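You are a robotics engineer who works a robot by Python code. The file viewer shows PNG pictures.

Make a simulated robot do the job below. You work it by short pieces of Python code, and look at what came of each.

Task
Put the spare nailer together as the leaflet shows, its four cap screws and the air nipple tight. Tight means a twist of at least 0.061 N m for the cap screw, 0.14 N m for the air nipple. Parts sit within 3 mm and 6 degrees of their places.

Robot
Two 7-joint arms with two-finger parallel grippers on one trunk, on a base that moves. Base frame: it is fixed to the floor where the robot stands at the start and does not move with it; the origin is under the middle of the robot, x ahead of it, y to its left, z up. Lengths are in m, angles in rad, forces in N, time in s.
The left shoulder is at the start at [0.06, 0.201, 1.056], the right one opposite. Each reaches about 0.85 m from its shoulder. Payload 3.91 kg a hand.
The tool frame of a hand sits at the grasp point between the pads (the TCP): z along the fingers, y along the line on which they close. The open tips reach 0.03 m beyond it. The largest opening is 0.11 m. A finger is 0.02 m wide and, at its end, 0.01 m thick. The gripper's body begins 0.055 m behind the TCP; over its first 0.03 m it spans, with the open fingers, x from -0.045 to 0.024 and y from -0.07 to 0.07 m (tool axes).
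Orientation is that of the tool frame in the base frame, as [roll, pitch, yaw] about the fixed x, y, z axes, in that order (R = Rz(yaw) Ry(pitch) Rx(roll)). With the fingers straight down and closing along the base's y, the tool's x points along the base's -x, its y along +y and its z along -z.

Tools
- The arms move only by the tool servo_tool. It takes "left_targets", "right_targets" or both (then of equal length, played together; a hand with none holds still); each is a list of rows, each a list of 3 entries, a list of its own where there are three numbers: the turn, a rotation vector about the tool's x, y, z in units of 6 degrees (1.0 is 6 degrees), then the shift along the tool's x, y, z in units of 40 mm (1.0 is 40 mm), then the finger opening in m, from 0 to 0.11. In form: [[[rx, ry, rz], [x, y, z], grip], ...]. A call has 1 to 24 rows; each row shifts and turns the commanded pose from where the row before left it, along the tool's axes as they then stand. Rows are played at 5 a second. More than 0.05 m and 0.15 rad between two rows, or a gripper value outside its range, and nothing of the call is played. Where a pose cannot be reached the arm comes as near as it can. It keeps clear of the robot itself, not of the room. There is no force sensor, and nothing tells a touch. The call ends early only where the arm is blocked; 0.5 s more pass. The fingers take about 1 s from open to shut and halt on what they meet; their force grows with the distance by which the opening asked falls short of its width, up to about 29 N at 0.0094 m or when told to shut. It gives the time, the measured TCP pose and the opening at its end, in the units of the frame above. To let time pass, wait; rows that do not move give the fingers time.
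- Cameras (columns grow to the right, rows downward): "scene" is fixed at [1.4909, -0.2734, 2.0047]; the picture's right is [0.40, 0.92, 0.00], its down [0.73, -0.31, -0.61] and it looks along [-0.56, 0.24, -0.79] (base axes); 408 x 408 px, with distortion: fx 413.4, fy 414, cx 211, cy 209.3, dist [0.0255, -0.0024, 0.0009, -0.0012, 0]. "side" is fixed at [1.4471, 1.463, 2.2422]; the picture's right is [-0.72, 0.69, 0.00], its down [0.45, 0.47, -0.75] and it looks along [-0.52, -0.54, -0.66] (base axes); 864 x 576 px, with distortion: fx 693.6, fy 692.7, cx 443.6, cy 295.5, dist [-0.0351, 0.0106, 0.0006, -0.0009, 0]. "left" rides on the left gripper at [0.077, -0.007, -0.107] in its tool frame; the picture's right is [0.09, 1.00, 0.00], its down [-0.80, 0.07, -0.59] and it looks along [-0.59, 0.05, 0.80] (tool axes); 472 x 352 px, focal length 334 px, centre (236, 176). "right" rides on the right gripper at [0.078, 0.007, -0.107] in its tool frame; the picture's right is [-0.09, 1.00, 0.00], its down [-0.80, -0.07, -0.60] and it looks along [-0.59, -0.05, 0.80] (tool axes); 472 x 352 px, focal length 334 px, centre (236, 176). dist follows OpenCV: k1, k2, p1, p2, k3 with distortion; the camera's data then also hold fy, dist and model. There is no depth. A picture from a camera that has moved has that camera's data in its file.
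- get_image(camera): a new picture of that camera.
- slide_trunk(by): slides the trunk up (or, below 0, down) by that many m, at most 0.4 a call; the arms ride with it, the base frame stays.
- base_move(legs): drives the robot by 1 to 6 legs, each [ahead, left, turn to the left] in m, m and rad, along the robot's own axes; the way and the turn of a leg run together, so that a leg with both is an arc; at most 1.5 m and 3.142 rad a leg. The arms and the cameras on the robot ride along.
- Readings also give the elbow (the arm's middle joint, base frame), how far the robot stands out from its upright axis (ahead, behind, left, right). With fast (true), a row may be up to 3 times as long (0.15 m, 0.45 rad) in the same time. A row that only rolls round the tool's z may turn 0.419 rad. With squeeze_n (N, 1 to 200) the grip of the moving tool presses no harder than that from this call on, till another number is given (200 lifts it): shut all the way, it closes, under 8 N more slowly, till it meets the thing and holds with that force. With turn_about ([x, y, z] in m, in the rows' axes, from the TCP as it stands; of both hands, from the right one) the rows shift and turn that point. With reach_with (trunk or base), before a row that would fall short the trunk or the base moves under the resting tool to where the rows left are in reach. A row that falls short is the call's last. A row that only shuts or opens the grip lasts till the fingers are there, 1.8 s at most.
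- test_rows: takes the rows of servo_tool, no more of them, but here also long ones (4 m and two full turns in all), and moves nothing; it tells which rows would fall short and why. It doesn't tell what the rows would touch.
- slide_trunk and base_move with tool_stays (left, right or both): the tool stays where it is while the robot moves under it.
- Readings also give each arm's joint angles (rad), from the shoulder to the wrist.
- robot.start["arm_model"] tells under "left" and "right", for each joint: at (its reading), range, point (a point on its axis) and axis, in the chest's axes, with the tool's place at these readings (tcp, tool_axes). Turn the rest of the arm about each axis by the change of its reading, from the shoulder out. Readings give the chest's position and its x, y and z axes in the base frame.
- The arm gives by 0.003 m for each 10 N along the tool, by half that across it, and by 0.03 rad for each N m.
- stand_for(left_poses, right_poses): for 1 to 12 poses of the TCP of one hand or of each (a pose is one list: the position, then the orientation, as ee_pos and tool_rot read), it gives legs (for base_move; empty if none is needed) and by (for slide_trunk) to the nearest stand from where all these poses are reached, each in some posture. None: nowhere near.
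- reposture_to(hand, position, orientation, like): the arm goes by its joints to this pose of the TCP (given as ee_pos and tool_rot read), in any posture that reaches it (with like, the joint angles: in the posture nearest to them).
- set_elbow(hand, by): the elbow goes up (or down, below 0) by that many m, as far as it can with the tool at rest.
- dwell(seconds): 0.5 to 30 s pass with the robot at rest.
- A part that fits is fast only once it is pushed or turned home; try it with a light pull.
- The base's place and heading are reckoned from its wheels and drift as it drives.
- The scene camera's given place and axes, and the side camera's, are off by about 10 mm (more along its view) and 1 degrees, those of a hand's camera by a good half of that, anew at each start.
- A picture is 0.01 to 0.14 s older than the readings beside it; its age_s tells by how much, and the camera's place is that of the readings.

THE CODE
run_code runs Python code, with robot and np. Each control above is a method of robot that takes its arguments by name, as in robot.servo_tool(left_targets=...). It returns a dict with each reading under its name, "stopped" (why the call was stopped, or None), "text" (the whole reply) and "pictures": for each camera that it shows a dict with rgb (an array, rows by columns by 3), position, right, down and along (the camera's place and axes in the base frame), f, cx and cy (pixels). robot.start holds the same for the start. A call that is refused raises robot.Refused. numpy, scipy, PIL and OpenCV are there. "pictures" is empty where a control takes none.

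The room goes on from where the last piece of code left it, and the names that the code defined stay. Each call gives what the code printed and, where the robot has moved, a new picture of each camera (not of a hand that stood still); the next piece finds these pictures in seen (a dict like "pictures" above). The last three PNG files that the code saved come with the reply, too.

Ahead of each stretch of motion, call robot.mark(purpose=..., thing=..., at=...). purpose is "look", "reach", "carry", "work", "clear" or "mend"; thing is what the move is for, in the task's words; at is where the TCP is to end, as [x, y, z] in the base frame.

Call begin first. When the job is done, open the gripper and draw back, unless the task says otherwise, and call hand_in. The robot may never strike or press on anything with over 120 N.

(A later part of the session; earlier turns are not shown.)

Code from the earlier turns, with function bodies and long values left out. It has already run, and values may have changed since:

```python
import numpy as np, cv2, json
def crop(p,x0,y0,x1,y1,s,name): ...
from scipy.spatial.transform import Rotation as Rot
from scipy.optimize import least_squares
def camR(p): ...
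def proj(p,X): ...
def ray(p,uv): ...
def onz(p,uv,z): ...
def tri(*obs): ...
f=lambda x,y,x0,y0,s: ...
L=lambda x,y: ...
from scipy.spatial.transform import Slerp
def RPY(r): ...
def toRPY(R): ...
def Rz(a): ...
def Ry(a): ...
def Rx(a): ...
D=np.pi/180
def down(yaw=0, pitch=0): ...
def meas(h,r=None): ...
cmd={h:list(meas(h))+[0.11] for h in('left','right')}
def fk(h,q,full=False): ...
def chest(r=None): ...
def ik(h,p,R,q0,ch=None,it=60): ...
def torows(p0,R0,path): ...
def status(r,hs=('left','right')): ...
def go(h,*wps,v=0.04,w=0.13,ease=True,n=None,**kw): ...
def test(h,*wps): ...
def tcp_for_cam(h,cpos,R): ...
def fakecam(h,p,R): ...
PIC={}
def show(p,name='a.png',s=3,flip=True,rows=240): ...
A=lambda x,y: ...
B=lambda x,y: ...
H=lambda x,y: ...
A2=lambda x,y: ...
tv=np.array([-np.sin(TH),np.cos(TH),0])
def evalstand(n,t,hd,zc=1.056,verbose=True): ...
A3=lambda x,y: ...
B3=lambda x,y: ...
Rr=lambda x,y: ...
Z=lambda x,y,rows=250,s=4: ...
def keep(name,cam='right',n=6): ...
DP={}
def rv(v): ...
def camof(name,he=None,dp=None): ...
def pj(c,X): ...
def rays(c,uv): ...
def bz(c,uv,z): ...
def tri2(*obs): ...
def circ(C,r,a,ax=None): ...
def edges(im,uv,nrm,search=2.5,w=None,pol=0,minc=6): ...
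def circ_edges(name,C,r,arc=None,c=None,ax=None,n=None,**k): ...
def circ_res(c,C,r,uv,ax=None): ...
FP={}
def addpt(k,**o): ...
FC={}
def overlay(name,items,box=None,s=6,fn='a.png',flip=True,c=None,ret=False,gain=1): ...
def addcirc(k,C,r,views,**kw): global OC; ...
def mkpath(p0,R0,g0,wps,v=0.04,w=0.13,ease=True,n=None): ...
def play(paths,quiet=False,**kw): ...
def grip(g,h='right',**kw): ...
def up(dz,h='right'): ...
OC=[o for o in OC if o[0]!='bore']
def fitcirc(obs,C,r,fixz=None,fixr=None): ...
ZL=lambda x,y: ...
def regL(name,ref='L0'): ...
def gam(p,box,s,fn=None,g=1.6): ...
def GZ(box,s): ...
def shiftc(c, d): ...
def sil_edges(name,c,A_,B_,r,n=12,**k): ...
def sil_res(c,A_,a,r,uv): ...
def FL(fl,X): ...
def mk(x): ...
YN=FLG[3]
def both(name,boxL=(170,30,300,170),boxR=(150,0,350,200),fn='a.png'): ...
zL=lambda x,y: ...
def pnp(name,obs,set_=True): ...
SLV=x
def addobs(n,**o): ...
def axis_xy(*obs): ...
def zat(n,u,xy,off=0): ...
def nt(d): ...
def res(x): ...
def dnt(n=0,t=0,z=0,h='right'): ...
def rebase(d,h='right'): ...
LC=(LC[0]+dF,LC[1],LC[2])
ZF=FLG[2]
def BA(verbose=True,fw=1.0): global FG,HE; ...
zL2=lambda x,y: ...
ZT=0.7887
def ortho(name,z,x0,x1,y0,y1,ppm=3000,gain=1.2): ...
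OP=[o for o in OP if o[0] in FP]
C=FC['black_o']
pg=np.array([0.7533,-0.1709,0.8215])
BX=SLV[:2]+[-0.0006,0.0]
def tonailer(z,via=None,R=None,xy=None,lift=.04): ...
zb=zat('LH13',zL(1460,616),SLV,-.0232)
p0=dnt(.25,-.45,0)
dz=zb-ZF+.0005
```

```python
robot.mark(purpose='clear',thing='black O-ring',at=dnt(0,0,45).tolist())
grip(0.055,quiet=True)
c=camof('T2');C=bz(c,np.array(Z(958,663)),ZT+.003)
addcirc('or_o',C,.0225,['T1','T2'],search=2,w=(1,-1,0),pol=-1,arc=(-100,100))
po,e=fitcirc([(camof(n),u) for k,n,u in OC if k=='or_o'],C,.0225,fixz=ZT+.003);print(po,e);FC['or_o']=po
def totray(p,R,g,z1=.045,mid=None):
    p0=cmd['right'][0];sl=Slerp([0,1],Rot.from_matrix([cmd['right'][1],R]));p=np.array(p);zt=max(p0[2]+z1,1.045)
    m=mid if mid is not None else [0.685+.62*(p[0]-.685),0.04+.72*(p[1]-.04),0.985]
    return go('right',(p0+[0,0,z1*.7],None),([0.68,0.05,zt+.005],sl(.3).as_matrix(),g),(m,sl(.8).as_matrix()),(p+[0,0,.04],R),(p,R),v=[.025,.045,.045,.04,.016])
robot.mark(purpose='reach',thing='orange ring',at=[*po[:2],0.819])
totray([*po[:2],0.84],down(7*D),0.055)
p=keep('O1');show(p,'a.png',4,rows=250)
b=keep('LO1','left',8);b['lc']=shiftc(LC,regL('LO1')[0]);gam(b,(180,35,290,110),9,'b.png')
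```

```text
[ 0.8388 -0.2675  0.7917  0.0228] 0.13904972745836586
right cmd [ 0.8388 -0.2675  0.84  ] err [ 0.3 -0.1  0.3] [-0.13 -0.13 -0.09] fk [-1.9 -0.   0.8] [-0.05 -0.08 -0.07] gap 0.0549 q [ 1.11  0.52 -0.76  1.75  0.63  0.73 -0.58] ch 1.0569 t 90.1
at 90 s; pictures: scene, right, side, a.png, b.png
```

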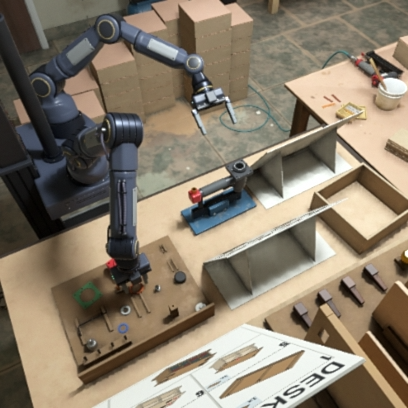

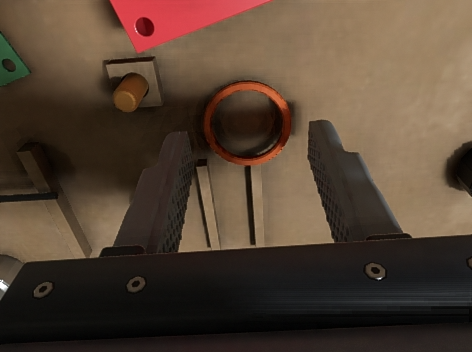

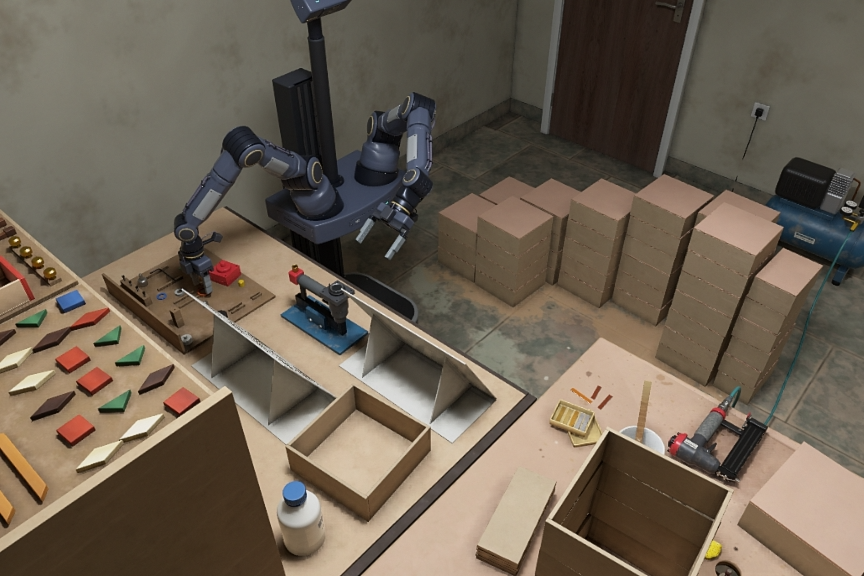

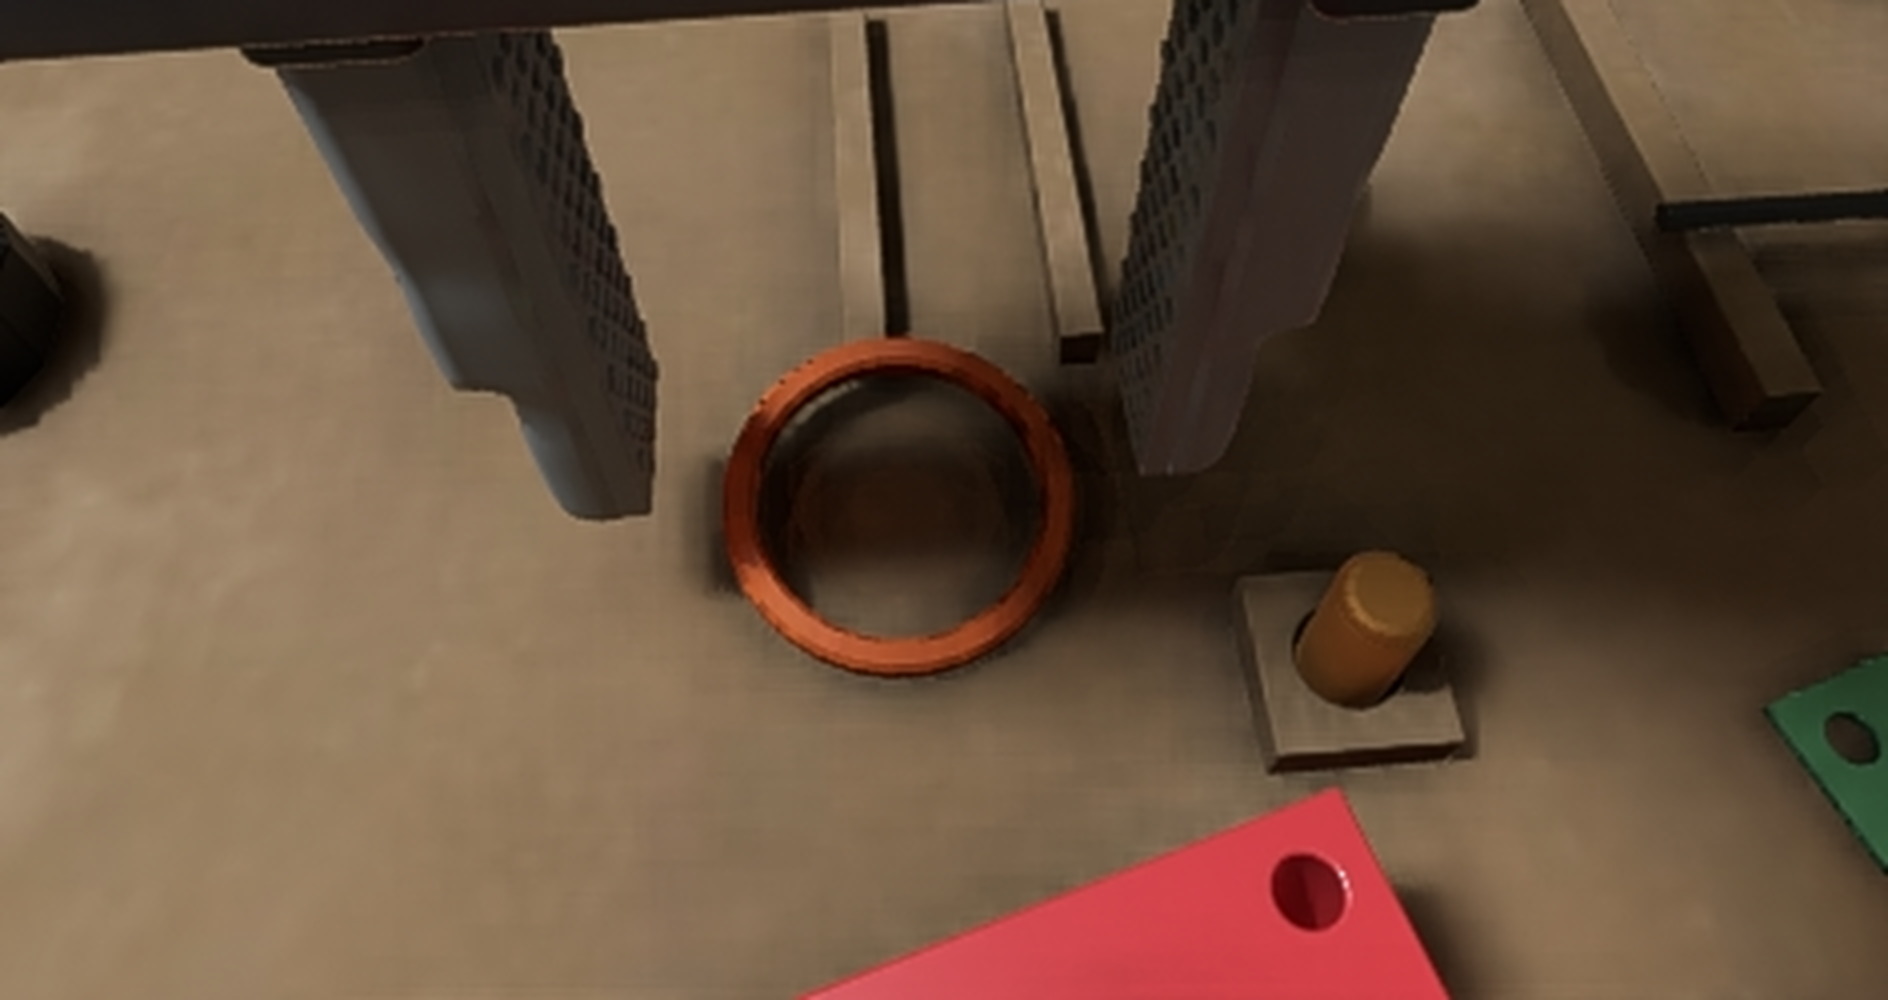

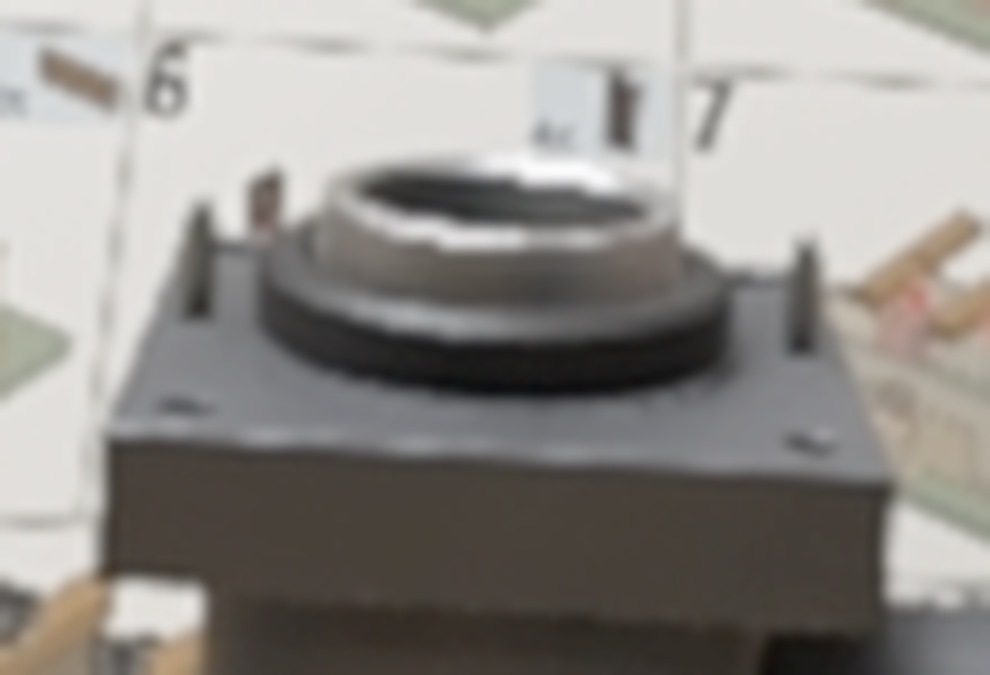

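```python
addobs('O1',c1=(1310,892),g3=(1851,737))
addpt('filt',T1=(1072,553),T2=(1203,706),O1=(1388,593))
addpt('fst',T2=(1158,793),O1=(1270,772))
addpt('r2',T2=(1039,569),O1=(1061,364))
C=bz(camof('O1'),np.array(Z(898,506)),ZT+.003)
OC.append(('or_o','O1',circ_edges('O1',C,.0226,search=2,w=(1,-1,0),pol=-1,arc=(-100,100))))
BA();print(FC['or_o'],{k:FP[k] for k in('c1','g3','filt','fst','r2')})
C=FC['or_o'];Rg=down(7*D)
fb=lambda s,g,z:np.array([[C[0],C[1],z]+Rg@[x,s*(g/2+y),0] for x,y in((-.01,0),(.01,0),(.01,.01),(-.01,.01),(-.01,0))])
overlay('O1',[('c',C,C[3]),('l',fb(1,.055,ZT)),('l',fb(-1,.055,ZT))],box=(100,40,340,200),s=6,gain=1.5)
```

```text
HE t [ 0.0813  0.0039 -0.1091] +- [0.0007 0.0005 0.0009] rot deg [-0.7453  0.9215 -0.0659] +- [0.1811 0.1702 0.0863] FG [0.0095 0.0011 0.03  ] rms pt 0.31930395945900064
B1 [ 0.3  -0.36 -0.65] [-0.07 -0.    0.07] [0.6 0.5 0.8]
K1 [ 0.02 -0.7  -0.53] [ 0.01 -0.01  0.04] [0.6 0.6 1. ]
O1 [-0.58  0.29  0.86] [-0.01 -0.04 -0.02] [0.5 0.4 1. ]
P1 [ 0.05  0.52 -0.59] [-0.08 -0.05 -0.06] [0.6 0.5 0.8]
T1 [0.15 1.49 0.11] [0.09 0.12 0.09] [0.8 0.8 1. ]
T2 [0.52 0.09 0.56] [ 0.04 -0.09  0.06] [0.5 0.5 0.7]
T3 [ 0.01 -0.23 -0.38] [-0.21 -0.03 -0.05] [0.4 0.4 0.6]
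T4 [ 0.17 -0.52  0.38] [ 0.25  0.1  -0.1 ] [0.5 0.4 0.7]
T5 [-0.68 -0.34  0.24] [-0.02 -0.   -0.01] [0.8 0.6 0.9]
[ 0.8373 -0.2674  0.7956  0.0225] {'c1': array([ 0.7835, -0.306 ,  0.8256]), 'g3': array([ 0.8098, -0.382 ,  0.7916]), 'filt': array([ 0.8156, -0.321 ,  0.8162]), 'fst': array([ 0.8063, -0.3143,  0.783 ]), 'r2': array([ 0.8631, -0.2901,  0.7861])}
at 90 s; pictures: a.png
```

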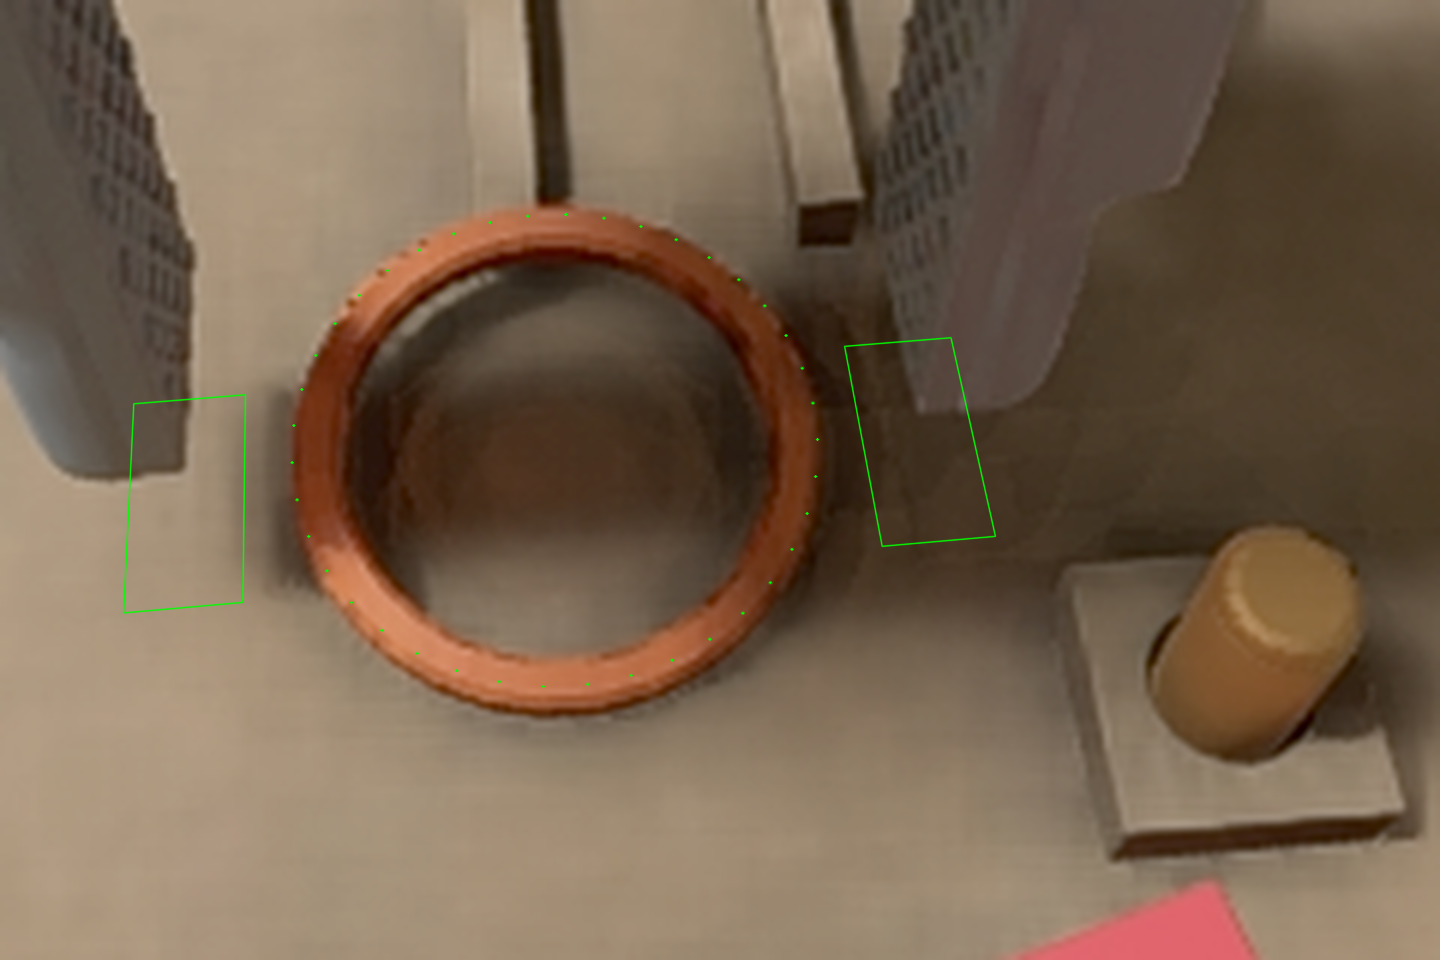

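```python
OC=[o for o in OC if o[0]!='or_o'];C=FC.pop('or_o')
obs=[]
for n in('T1','T2','O1'):
    c=camof(n)
    uo=circ_edges(n,[C[0]-.0005,C[1],.7945],.0232,search=2.5,w=(1,-1,0),pol=-1,ax=(-.1,0));ui=circ_edges(n,[C[0]-.0005,C[1],.7945],.018,search=2.5,w=(1,-1,0),pol=1,ax=(-.1,0))
    obs.append((c,uo,ui,n))
def res(x):
    o=[]
    for c,uo,ui,n in obs:
        k=x[6]*c[2]/np.linalg.norm(x[:3]-c[0])
        o+=[np.abs(circ_res(c,x[:3],x[3],uo,x[4:6]))-k,np.abs(circ_res(c,x[:3],x[3],ui,x[4:6]))-k]
    return np.concatenate(o)
s=least_squares(res,[C[0],C[1],.794,.0205,-.1,0,.0022],loss='soft_l1',f_scale=.3,x_scale=[1e-3]*4+[.01,.01,1e-3]);x=s.x;print(x,x[4:6]/D,np.median(np.abs(s.fun)));ORG=x
overlay('O1',[('c',x[:3],x[3],x[4:6],(0,255,0)),('u',obs[2][1],(255,0,0)),('u',obs[2][2],(255,0,0))],box=(180,65,310,190),s=8,gain=1.6)
```

```text
[ 0.836  -0.2675  0.7958  0.0203 -0.1405 -0.0318  0.0022] [-8.0502 -1.8212] 0.1390638381300624
at 90 s; pictures: a.png
```

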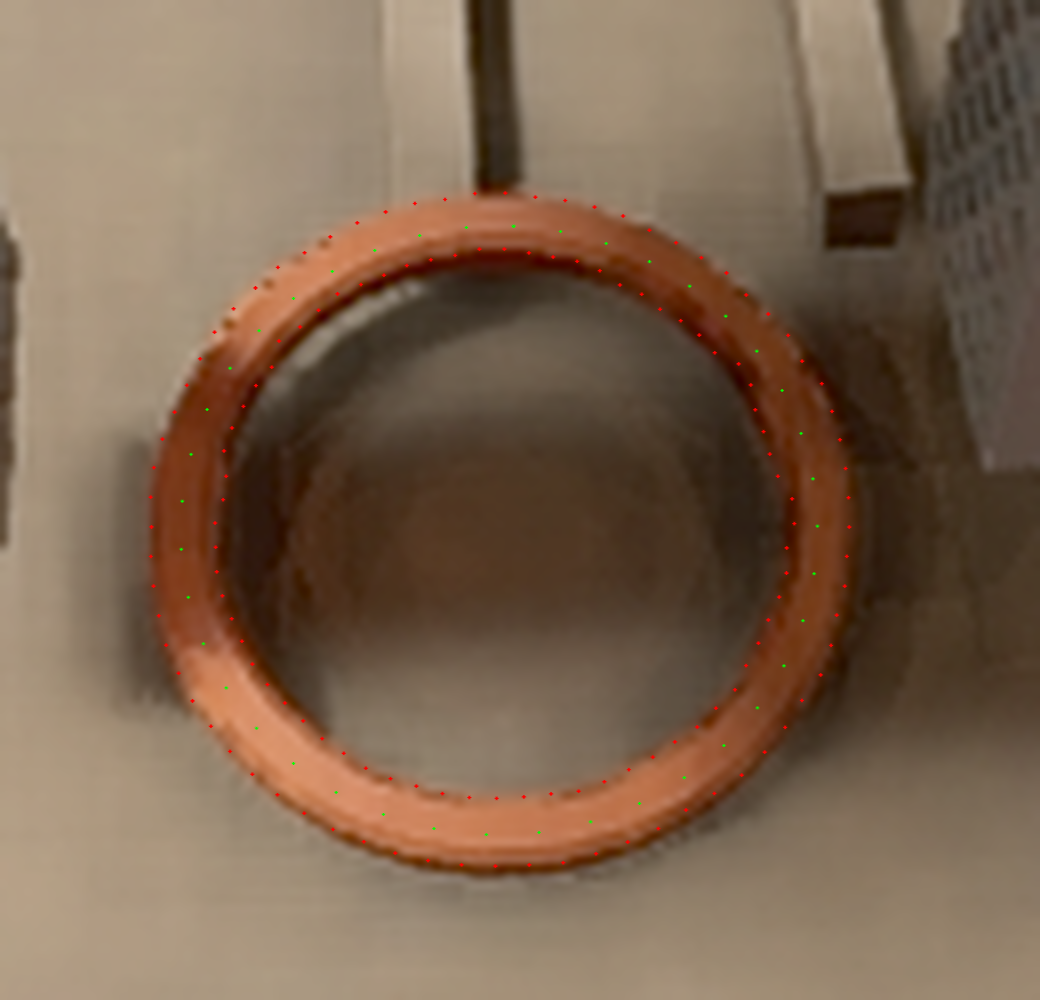

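```python
Rg=down(11*D,8.2*D);Cc=ORG[:3]-DP['O1'][:3]
pg=Cc-Rg[:,2]*(0.031-0.0032)
print(pg)
go('right',(pg-Rg[:,2]*.008,Rg),(pg,Rg),v=[.008,.005],w=.08,quiet=True)
grip(0.0,squeeze_n=10)
p=keep('O2');gam(p,(150,60,350,220),5,'b.png',g=1.3)
robot.mark(purpose='carry',thing='orange ring',at=[*BX,1.003])
tonailer(1.014,via=[([0.78,-0.17,0.98],down(35*D))])
both('H15')
```

```text
[ 0.8327 -0.2685  0.8225]
right cmd [ 0.8327 -0.2685  0.8225] err [-0.3 -0.4  2.3] [ 0.19  0.1  -0.05] fk [-0.5 -0.4  2.9] [ 0.12  0.01 -0.12] gap 0.0371 q [ 1.21  0.48 -0.61  1.87  0.79  0.48 -0.83] ch 1.0570 t 93.5 
right cmd [0.6329 0.1882 1.014 ] err [ 0.2 -1.2  0.5] [ 0.17 -0.   -0.12] fk [-0.2 -2.5  2.8] [ 0.25  0.06 -0.16] gap 0.0 q [ 0.22  0.54 -0.35  1.19 -0.13  1.26 -0.47] ch 1.0554 t 99.2 
left shift [-0.6588  0.314 ]
at 99 s; pictures: scene, right, side, b.png, a.png
```

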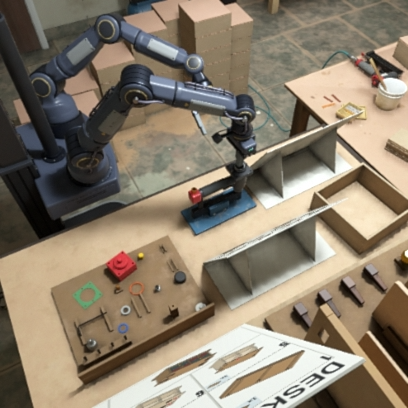

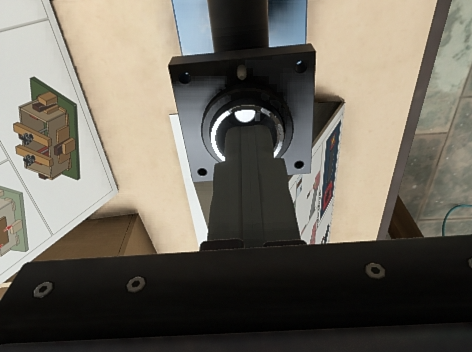

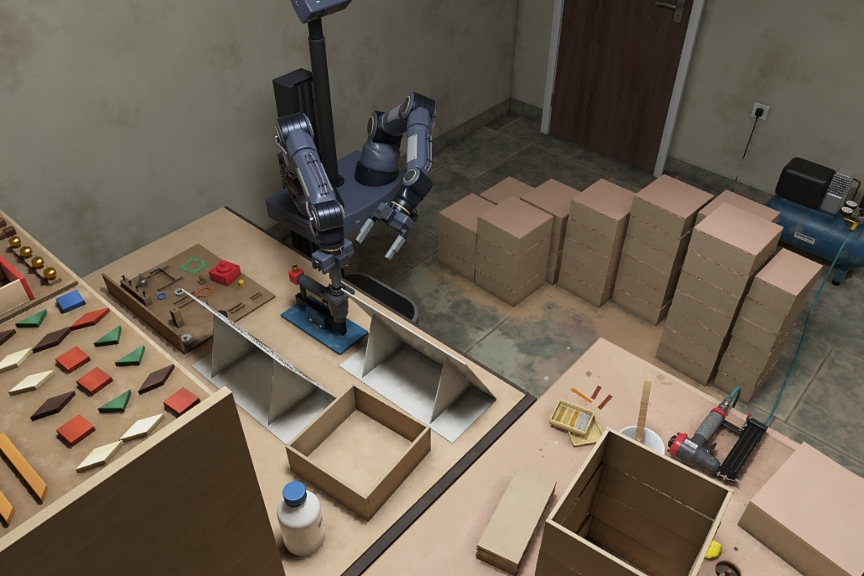

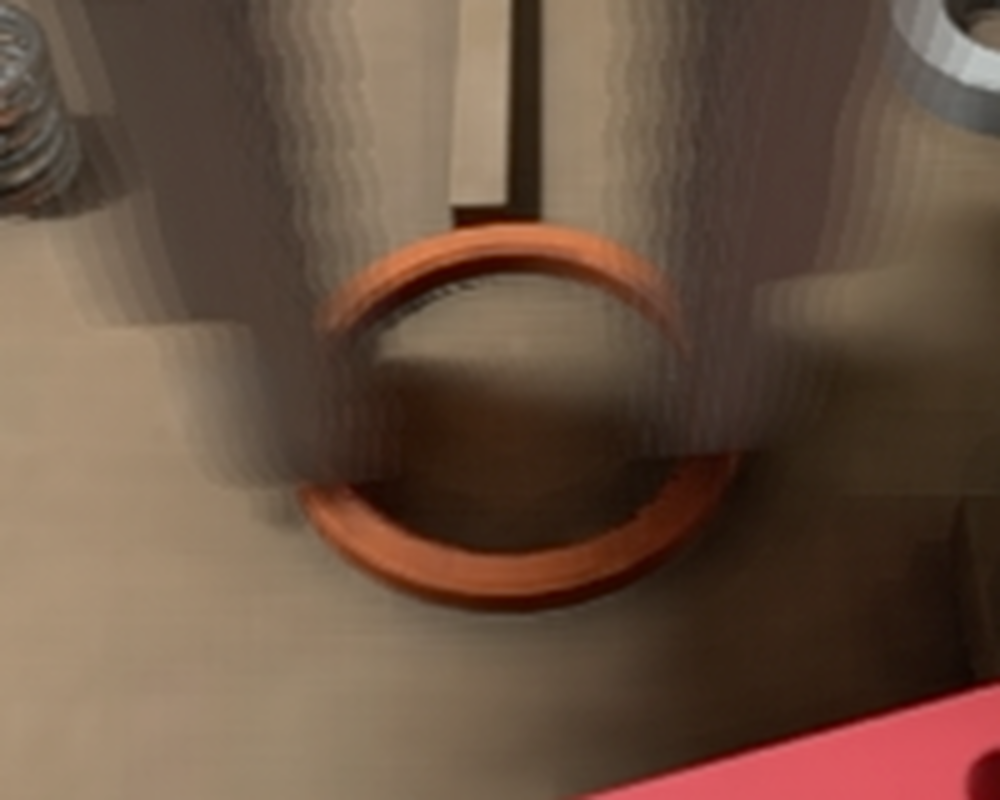

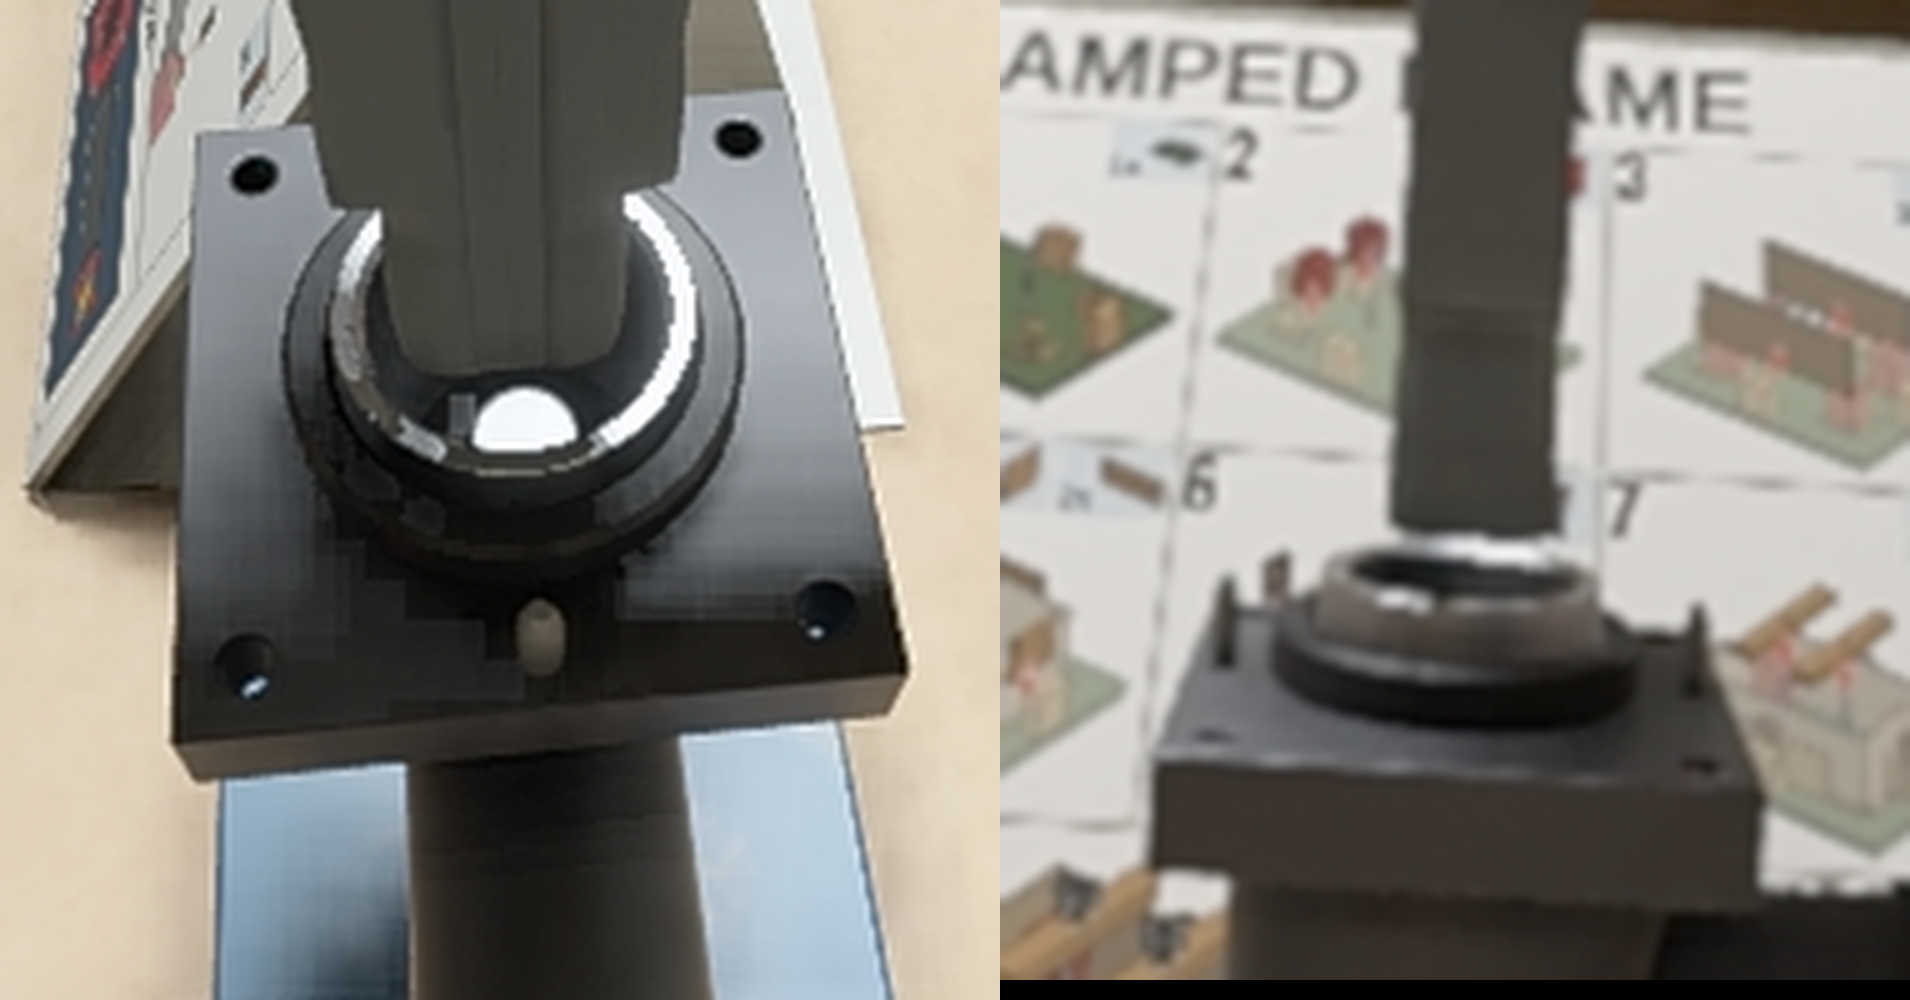

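```python
DP['O2']=np.array([0,0,.002,0,0,0]);c=camof('O2');zO=GZ((150,60,350,220),5)
C=(bz(c,zO(515,247),ZT+.002)+bz(c,zO(522,580),ZT+.002))/2;print(C)
robot.mark(purpose='mend',thing='orange ring',at=[*C[:2],0.817])
totray([*C[:2],0.835],down(7*D),0.055,z1=.03)
p=keep('O3');show(p,'a.png',4,rows=250)
```

```text
[ 0.8375 -0.2685  0.7907]
right cmd [ 0.8375 -0.2685  0.835 ] err [-0.7 -1.3 -0.2] [0.01 0.17 0.08] fk [-1.1 -1.8  1.1] [0.02 0.04 0.07] gap 0.0549 q [ 1.12  0.54 -0.75  1.75  0.65  0.72 -0.6 ] ch 1.0562 t 103.7
at 104 s; pictures: scene, right, side, a.png
```

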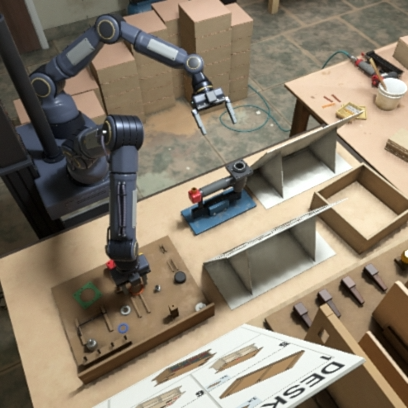

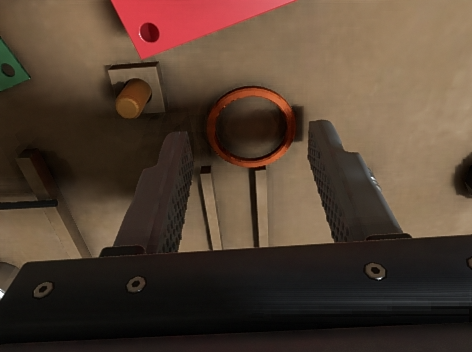

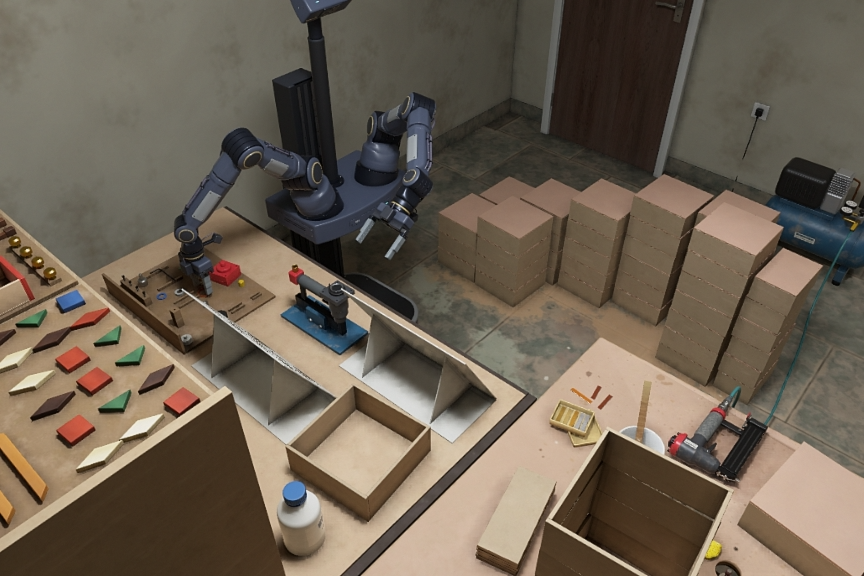

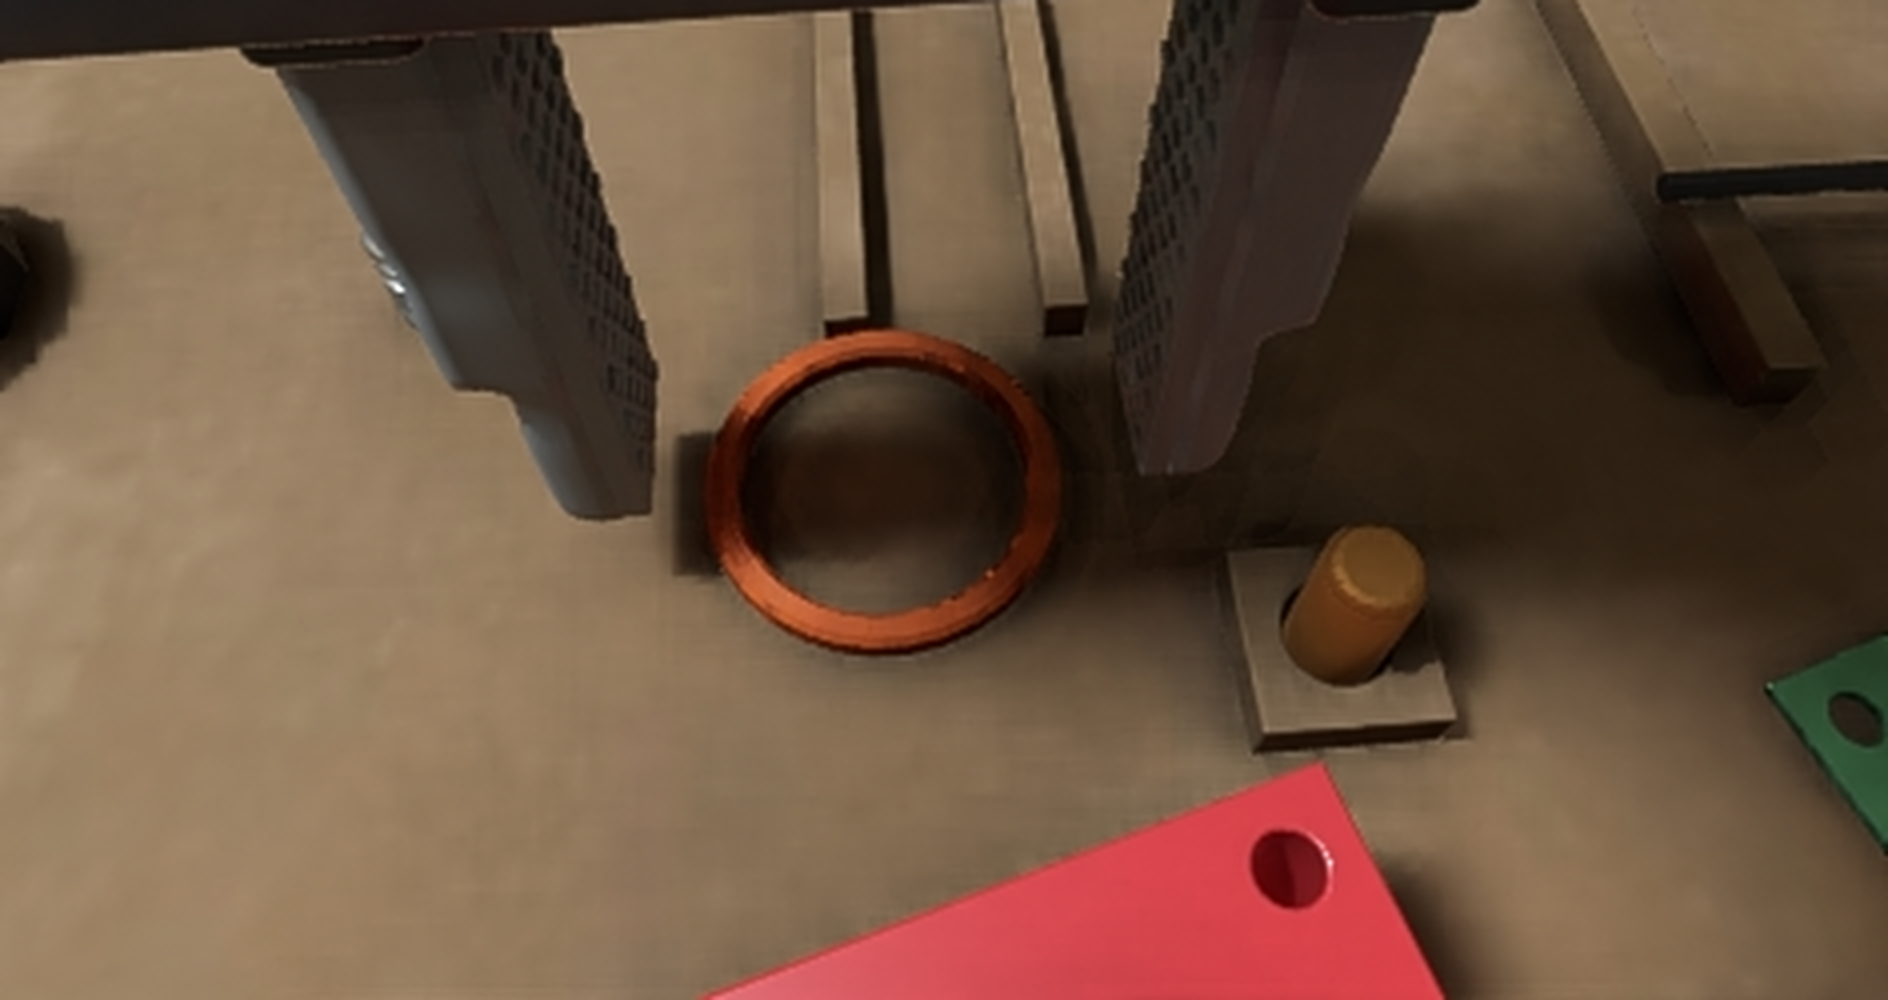

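```python
def track(nA,nB,Xs,half=9,sr=8):
    # where the points Xs (level patches) of picture A are seen in picture B
    cA,cB=camof(nA),camof(nB);out=[]
    gA=PIC[nA]['rgb'].astype(np.float32);gB=PIC[nB]['rgb'].astype(np.float32)
    for X in Xs:
        u=pj(cB,X)[0];k=4;a=np.arange(-half*k,half*k+1)/k;b=np.arange(-(half+sr)*k,(half+sr)*k+1)/k
        U=np.stack(np.meshgrid(u[0]+a,u[1]+a),-1);UA=pj(cA,bz(cB,U.reshape(-1,2),X[2])).reshape(U.shape).astype(np.float32)
        if UA.min()<0 or UA[...,0].max()>471 or u.min()<half or u[0]>471-half: continue
        T=cv2.remap(gA,UA[...,0],UA[...,1],cv2.INTER_CUBIC)
        V=np.stack(np.meshgrid(u[0]+b,u[1]+b),-1).astype(np.float32);I=cv2.remap(gB,V[...,0],V[...,1],cv2.INTER_CUBIC)
        m=cv2.matchTemplate(np.log(np.maximum(I,0)+10),np.log(np.maximum(T,0)+10),cv2.TM_CCOEFF_NORMED);_,mv,_,ml=cv2.minMaxLoc(m)
        if mv>.7: out.append((np.array(X),u+np.array(ml)/k-sr))
    return out
def hand_off(nA,nB,Xs):
    o=track(nA,nB,Xs);return pnp(nB,o)
c=camof('O3');C=bz(c,np.array(Z(883,490)),ZT+.002)
uo=circ_edges('O3',C,.0228,search=2.5,w=(1,-1,0),pol=-1);ui=circ_edges('O3',C,.018,search=2.5,w=(1,-1,0),pol=1)
def res(x):
    k=x[6]*c[2]/np.linalg.norm(x[:3]-c[0]);return np.r_[np.abs(circ_res(c,x[:3],x[3],uo,x[4:6]))-k,np.abs(circ_res(c,x[:3],x[3],ui,x[4:6]))-k,(x[2]-ZT-.002)*1e4]
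x=least_squares(res,[*C,.0205,0,0,.0022],loss='soft_l1',f_scale=.3,x_scale=[1e-3]*4+[.01,.01,1e-3]).x;print(x)
XO=[bz(c,np.array(Z(*u)),z) for u,z in(((1290,868),.8256),((1256,735),ZT+.004),((1452,722),ZT+.004),((1375,565),.816),((1322,775),.8256),((1665,186),.80),((1790,378),.795),((1830,715),ZT+.001))]
pg=np.array([x[0],x[1],0.8165])
go('right',(pg+[0,0,.006],None),(pg,None),v=[.008,.003])
p=keep('O4');hand_off('O3','O4',XO);show(p,'a.png',4,rows=250)
```

```text
[ 0.8372 -0.2668  0.7907  0.0206  0.0304  0.0071  0.0023]
right cmd [ 0.8372 -0.2668  0.8165] err [ 1.8 -0.9  2.6] [0.03 0.06 0.08] fk [ 0.2 -0.7  3.3] [ 0.1  -0.03  0.1 ] gap 0.0548 q [ 1.14  0.57 -0.72  1.74  0.68  0.69 -0.62] ch 1.0564 t 104.8 
O4 hand offset mm [1.34 0.97 1.64] deg [-0.56  0.15 -0.27] res [-2.8 -1.3 -0.8 -0.2 -0.5 -0.1 -1.7 -0.2  5.3  1.8  0.1 -0. ]
at 105 s; pictures: scene, right, side, a.png
```

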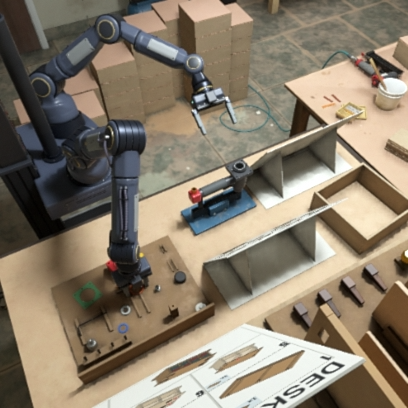

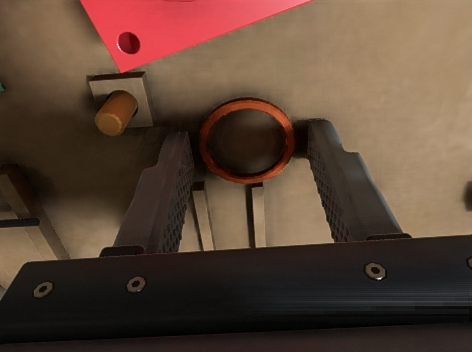

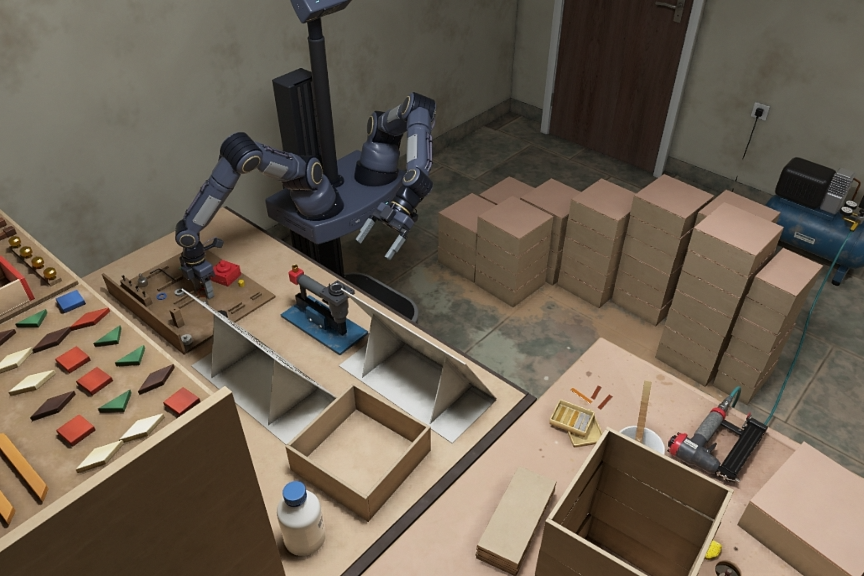

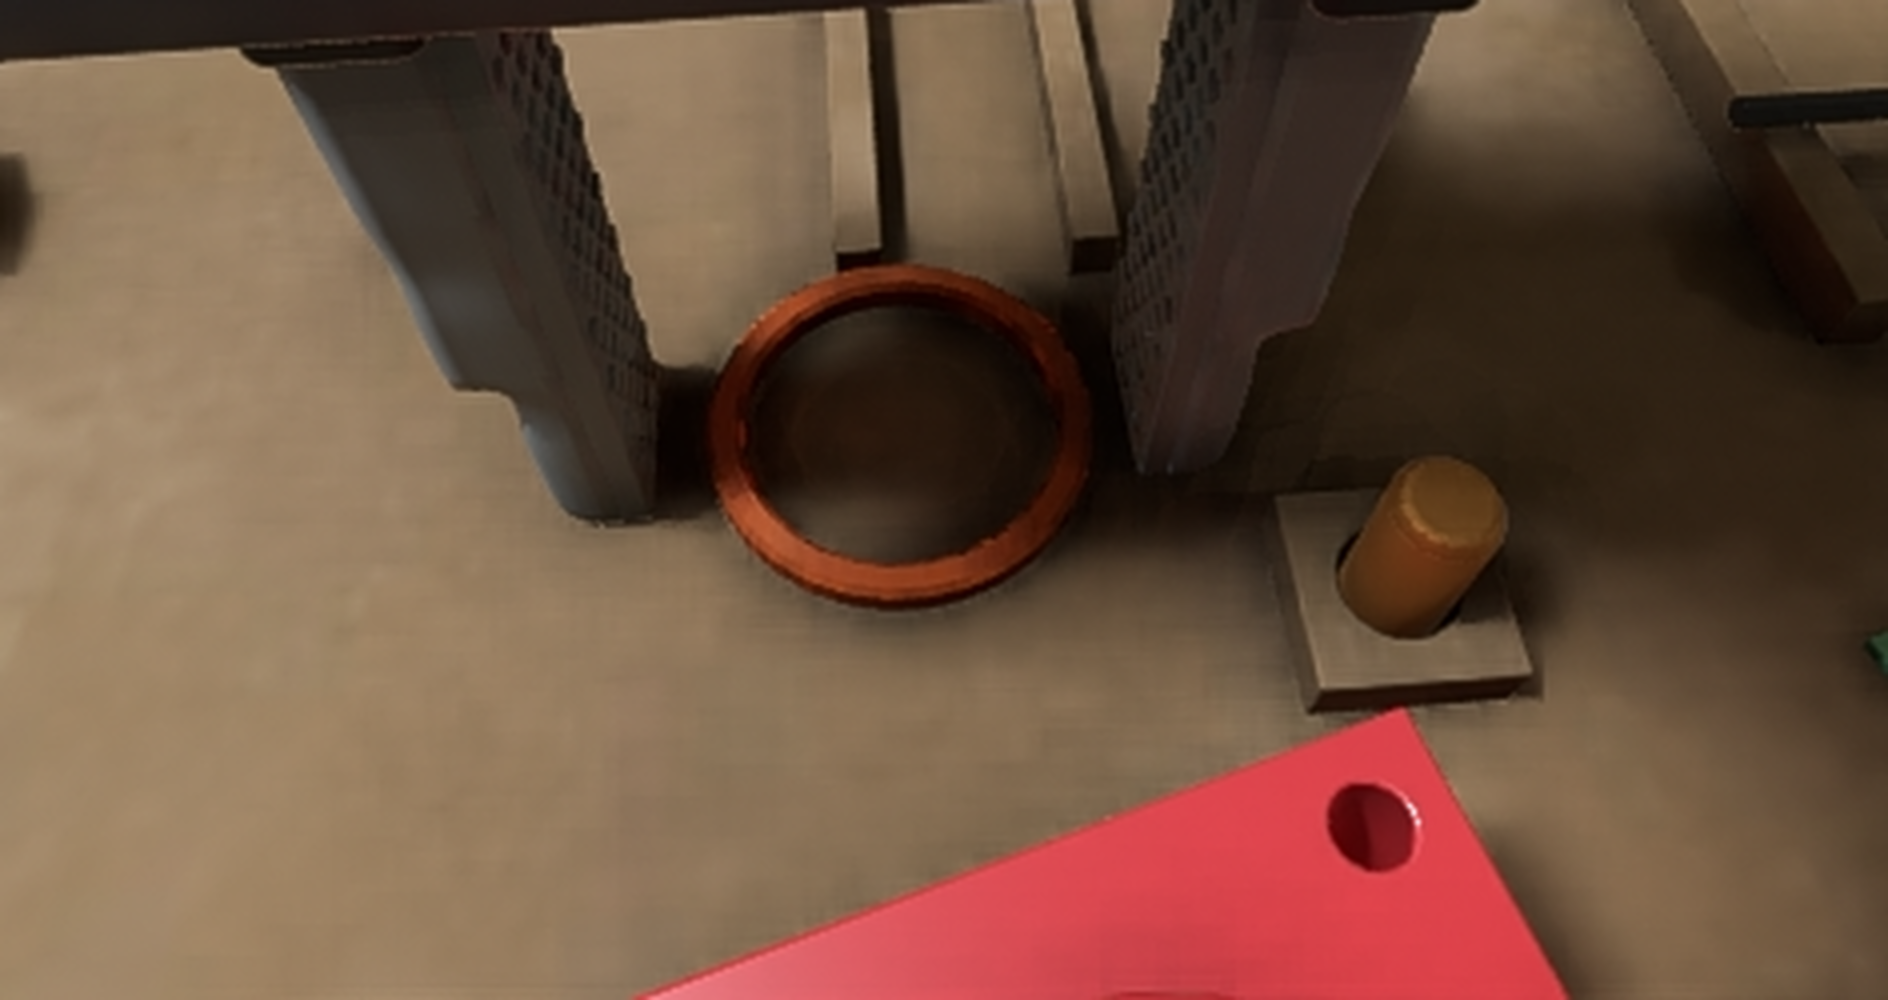

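```python
r=grip(0.0,squeeze_n=15)
p=keep('O5');gam(p,(150,60,350,220),5,'b.png',g=1.3)
g1=robot.get_image(camera='right').get('right_finger_gap');print(g1)
if abs(r['right_finger_gap']-.0445)<.002:
    robot.mark(purpose='carry',thing='orange ring',at=[*BX,1.001])
    tonailer(1.011,via=[([0.78,-0.17,0.98],down(35*D))])
    both('H15')
```

```text
right cmd [ 0.8372 -0.2668  0.8165] err [ 1.4 -1.   2.5] [ 0.03  0.06 -0.03] fk [ 0.4 -1.4  2.9] [0.07 0.06 0.06] gap 0.0442 q [ 1.15  0.58 -0.72  1.74  0.68  0.69 -0.62] ch 1.0549 t 106.0 
None
right cmd [0.6329 0.1882 1.011 ] err [0.2 1.5 2. ] [ 0.03 -0.2  -0.  ] fk [-0.1 -1.6  2.7] [ 0.11 -0.18 -0.09] gap 0.044 q [ 0.2   0.55 -0.38  1.19 -0.12  1.25 -0.48] ch 1.0549 t 110.3 
left shift [-0.6388  0.3291]
at 110 s; pictures: scene, right, side, b.png, a.png
```

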